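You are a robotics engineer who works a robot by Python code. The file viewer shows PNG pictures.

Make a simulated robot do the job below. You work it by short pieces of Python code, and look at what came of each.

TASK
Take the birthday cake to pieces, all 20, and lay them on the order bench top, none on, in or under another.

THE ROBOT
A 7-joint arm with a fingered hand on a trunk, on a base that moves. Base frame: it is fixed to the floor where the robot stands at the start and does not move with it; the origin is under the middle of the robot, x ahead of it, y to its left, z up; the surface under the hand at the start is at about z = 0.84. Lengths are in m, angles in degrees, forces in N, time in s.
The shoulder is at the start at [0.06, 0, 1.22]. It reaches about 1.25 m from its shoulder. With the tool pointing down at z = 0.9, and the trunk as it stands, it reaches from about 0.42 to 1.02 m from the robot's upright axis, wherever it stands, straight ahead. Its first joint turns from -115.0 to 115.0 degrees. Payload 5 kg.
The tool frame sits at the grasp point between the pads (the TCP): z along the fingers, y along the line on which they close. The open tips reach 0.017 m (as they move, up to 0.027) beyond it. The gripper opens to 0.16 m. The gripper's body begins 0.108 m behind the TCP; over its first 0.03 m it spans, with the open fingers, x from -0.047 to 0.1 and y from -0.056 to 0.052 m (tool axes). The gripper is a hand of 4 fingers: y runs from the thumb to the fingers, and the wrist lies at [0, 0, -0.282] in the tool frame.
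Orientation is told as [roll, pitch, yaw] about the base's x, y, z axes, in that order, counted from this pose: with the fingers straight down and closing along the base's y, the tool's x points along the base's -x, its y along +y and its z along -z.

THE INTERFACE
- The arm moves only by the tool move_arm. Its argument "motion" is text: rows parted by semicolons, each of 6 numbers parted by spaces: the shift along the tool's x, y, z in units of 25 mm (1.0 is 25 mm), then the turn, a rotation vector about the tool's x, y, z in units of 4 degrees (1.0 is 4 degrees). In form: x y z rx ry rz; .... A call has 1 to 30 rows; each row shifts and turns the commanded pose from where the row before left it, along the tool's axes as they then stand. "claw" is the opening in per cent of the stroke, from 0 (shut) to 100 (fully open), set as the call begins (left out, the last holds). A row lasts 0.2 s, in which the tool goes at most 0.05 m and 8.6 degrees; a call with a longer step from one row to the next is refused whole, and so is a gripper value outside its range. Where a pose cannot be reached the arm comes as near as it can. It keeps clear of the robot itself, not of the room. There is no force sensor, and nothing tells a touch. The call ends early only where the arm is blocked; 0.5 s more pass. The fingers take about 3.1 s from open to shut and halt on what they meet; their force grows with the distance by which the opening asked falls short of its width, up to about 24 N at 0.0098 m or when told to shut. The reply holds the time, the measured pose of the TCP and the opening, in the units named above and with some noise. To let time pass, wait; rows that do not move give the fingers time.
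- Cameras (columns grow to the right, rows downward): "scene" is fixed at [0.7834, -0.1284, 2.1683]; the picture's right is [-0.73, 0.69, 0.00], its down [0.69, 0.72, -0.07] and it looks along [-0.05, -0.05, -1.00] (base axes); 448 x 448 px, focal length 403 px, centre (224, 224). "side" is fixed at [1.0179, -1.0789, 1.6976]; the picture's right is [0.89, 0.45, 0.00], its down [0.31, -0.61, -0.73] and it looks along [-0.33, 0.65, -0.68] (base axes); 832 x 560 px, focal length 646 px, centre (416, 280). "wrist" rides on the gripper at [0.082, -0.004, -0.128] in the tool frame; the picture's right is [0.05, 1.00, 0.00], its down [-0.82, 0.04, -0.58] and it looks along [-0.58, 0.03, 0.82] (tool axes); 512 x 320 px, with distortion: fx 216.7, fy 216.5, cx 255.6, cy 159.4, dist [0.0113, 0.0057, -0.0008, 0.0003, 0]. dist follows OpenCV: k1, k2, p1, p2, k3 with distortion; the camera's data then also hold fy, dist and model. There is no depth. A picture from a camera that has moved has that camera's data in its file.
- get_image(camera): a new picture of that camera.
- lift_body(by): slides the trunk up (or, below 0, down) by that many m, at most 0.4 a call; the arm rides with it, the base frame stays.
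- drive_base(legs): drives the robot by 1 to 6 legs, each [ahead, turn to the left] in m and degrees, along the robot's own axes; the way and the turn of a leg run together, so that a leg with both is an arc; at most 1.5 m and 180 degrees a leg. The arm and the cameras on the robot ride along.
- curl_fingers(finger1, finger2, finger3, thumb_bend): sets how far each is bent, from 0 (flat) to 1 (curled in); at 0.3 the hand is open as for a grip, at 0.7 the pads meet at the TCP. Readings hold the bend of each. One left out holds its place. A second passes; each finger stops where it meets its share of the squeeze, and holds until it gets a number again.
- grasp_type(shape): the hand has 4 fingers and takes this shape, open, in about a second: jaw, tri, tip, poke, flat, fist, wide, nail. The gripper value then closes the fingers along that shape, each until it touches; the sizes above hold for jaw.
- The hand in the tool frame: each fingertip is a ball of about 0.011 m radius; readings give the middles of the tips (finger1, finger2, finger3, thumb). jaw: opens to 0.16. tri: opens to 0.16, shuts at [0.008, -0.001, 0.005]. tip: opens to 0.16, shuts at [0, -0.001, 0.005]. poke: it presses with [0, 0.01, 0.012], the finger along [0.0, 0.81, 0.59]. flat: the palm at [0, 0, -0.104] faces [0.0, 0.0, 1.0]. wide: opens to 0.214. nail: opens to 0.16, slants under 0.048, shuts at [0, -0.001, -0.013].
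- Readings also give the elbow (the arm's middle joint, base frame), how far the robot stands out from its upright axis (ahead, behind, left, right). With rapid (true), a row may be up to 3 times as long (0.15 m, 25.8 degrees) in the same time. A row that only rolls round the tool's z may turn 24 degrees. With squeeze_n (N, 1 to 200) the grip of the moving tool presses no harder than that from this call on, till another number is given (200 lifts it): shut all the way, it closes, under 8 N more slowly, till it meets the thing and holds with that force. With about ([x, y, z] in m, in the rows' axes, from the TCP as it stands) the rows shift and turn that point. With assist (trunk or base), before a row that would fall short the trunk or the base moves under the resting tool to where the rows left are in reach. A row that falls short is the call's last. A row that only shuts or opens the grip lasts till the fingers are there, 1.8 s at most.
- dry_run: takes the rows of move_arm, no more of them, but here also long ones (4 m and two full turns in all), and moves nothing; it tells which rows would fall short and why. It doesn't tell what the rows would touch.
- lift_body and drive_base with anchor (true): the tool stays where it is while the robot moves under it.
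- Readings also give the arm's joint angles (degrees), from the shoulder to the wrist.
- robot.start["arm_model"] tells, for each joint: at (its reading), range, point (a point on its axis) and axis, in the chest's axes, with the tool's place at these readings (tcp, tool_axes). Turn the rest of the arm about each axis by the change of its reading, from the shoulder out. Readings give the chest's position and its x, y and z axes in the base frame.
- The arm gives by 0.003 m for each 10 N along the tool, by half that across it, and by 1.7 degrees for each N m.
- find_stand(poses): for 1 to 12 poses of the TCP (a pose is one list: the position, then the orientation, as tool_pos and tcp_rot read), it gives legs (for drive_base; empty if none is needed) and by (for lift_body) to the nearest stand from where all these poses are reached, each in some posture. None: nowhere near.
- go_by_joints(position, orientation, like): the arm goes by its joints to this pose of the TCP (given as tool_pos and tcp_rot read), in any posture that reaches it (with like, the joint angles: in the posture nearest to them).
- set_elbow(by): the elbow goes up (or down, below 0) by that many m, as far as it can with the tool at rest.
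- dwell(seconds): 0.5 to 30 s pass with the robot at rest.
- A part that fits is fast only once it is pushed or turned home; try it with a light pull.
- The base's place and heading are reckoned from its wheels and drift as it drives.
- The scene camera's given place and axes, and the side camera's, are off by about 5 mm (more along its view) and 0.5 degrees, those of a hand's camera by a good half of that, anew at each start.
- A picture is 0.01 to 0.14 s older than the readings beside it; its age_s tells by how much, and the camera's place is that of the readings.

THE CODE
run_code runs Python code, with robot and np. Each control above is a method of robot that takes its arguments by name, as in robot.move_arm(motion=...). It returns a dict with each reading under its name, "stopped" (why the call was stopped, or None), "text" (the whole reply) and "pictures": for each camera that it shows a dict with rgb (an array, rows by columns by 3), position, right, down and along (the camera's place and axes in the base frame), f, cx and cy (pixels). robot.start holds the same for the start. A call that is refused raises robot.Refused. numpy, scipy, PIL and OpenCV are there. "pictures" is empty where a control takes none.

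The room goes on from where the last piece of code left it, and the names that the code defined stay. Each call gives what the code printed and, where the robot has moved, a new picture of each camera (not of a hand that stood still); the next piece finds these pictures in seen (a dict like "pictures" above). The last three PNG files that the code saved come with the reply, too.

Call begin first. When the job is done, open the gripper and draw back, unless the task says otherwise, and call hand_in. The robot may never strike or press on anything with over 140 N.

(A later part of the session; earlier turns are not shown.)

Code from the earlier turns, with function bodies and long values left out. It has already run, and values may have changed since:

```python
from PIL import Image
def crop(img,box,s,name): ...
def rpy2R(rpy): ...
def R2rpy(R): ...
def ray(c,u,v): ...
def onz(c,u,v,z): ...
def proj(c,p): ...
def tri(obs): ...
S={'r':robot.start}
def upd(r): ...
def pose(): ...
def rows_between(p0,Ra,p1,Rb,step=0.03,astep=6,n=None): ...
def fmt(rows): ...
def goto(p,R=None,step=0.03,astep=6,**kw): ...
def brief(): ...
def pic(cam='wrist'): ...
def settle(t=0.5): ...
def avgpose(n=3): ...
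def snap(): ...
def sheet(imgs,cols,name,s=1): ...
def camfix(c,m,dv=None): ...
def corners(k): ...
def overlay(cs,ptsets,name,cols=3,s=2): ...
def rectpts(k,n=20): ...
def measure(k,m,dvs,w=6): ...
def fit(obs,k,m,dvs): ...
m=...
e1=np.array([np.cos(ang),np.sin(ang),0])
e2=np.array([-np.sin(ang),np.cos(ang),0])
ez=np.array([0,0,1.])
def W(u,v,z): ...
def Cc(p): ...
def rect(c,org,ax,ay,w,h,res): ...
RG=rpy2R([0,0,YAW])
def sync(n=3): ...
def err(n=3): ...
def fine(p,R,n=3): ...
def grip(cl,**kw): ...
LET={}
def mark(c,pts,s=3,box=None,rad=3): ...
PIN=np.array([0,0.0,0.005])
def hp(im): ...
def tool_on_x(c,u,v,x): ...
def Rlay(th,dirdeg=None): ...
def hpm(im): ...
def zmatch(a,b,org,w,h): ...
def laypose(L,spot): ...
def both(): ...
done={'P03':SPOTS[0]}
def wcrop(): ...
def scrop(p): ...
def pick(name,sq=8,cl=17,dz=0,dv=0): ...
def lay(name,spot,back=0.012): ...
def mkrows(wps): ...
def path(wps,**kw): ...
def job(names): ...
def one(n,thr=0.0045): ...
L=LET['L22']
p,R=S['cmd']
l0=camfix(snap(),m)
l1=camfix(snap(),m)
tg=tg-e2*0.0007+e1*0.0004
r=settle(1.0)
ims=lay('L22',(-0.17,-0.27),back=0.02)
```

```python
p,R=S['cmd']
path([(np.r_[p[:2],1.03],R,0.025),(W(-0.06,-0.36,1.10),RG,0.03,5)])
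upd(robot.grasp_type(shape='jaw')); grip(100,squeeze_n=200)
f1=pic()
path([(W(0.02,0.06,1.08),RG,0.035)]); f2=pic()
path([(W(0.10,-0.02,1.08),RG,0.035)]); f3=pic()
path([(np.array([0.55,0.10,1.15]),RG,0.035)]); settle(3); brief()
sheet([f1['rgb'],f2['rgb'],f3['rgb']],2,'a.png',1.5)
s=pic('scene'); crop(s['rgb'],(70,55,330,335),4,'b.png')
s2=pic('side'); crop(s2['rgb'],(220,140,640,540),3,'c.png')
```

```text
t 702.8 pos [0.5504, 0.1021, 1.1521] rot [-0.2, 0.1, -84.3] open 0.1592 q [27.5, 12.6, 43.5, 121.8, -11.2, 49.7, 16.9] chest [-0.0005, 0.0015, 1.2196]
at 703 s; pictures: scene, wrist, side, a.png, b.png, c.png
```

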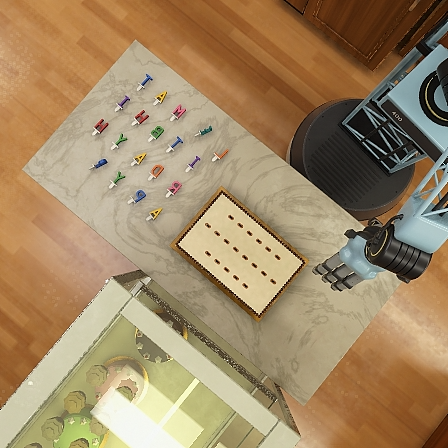

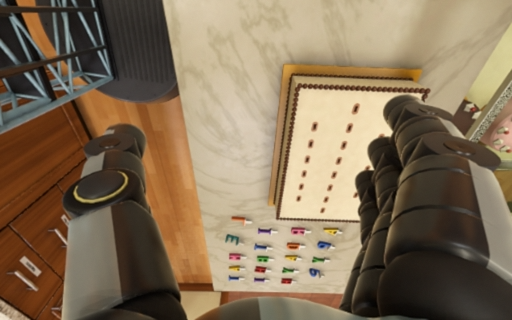

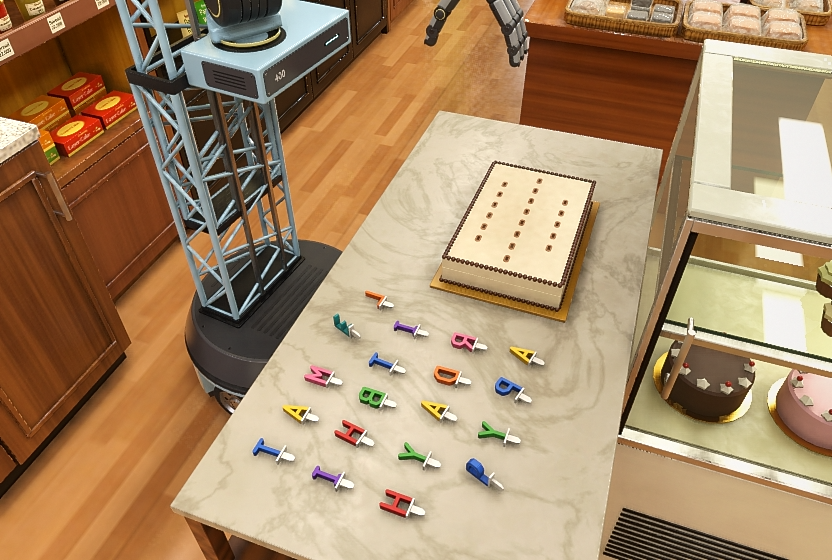

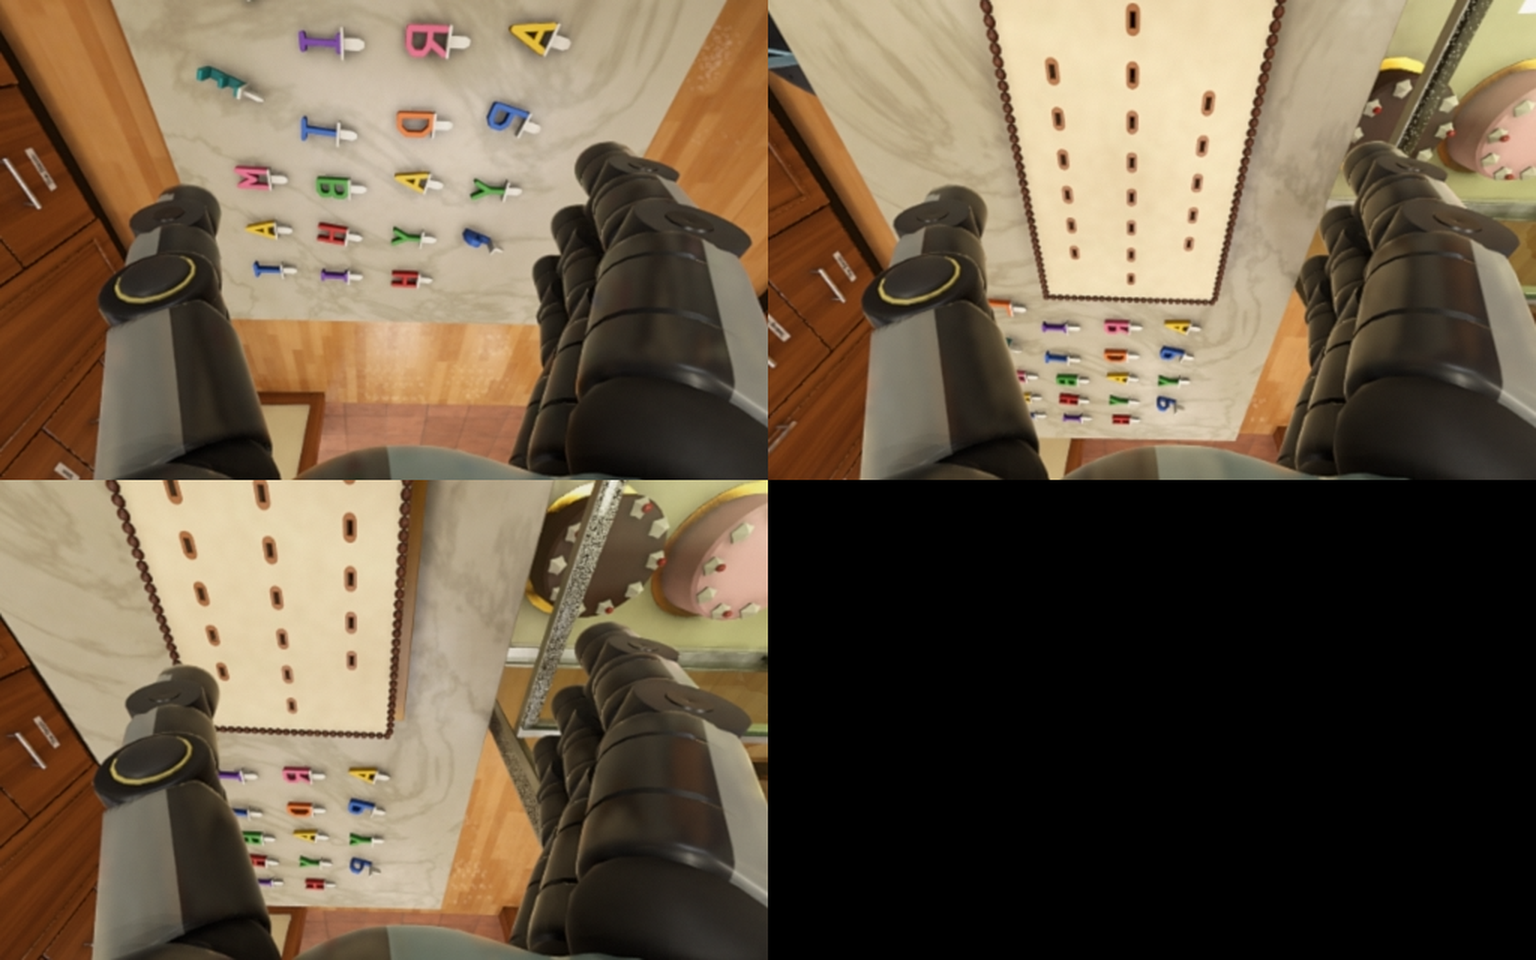

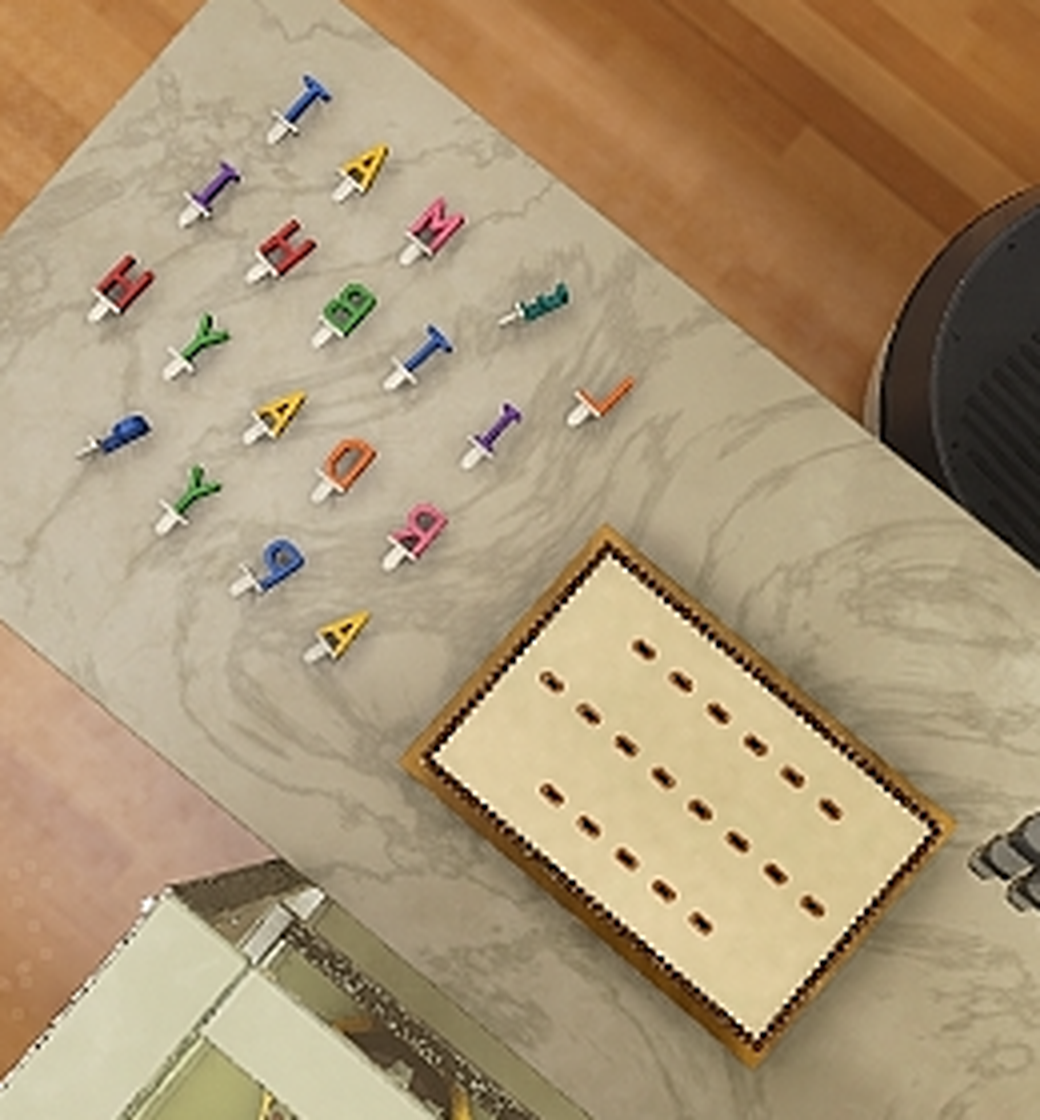

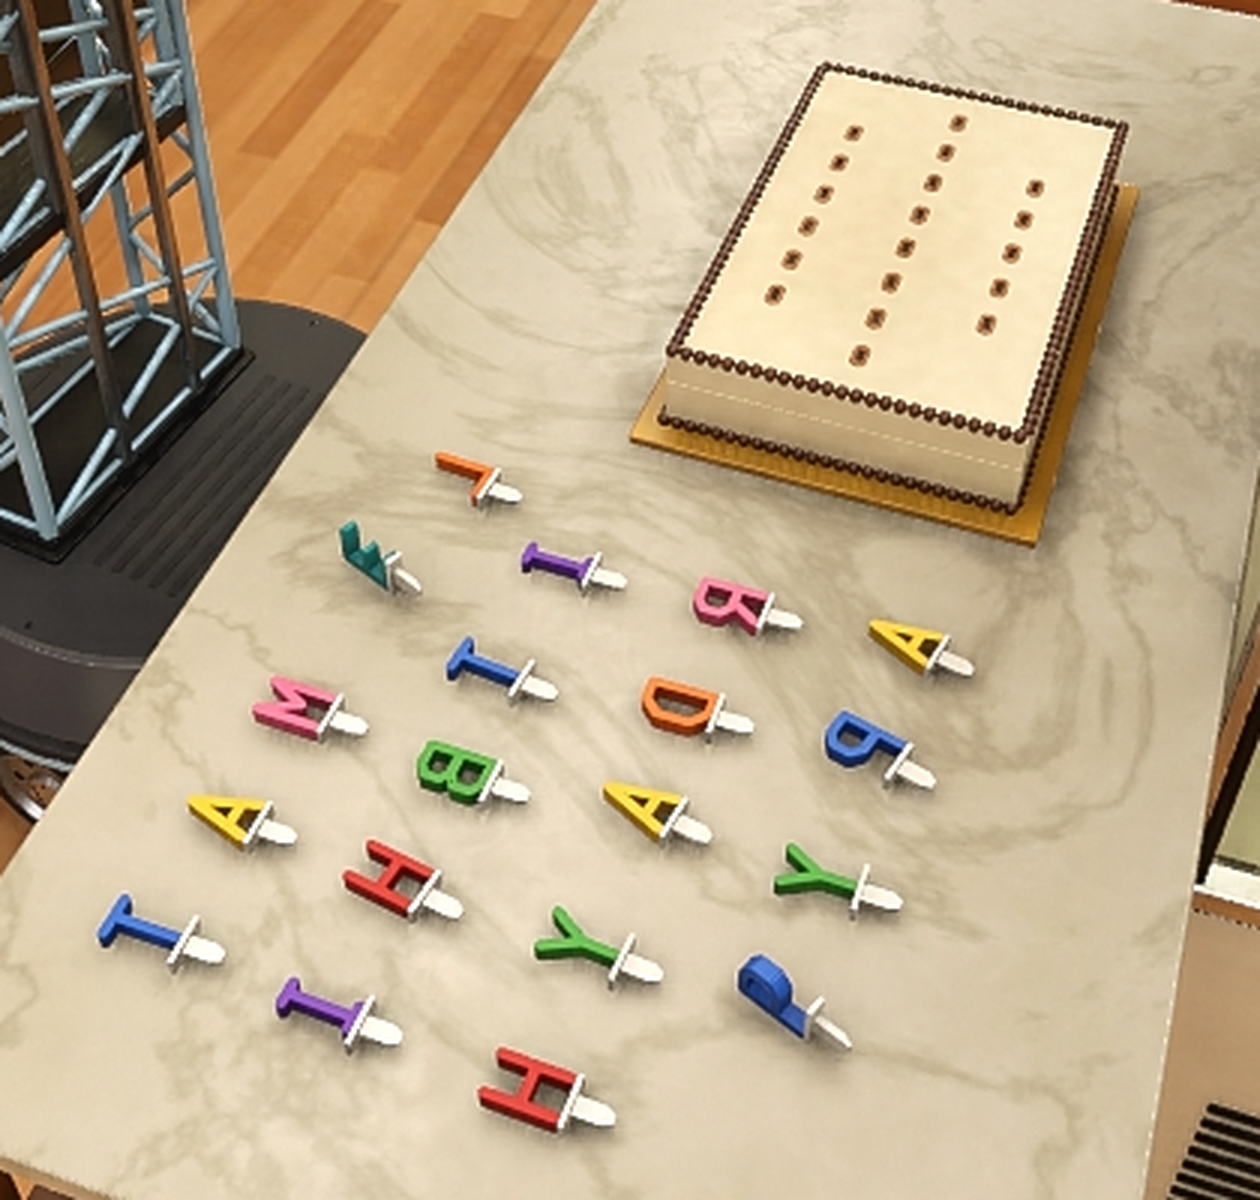

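Request:
hand_in()

```text
Handed in.
```

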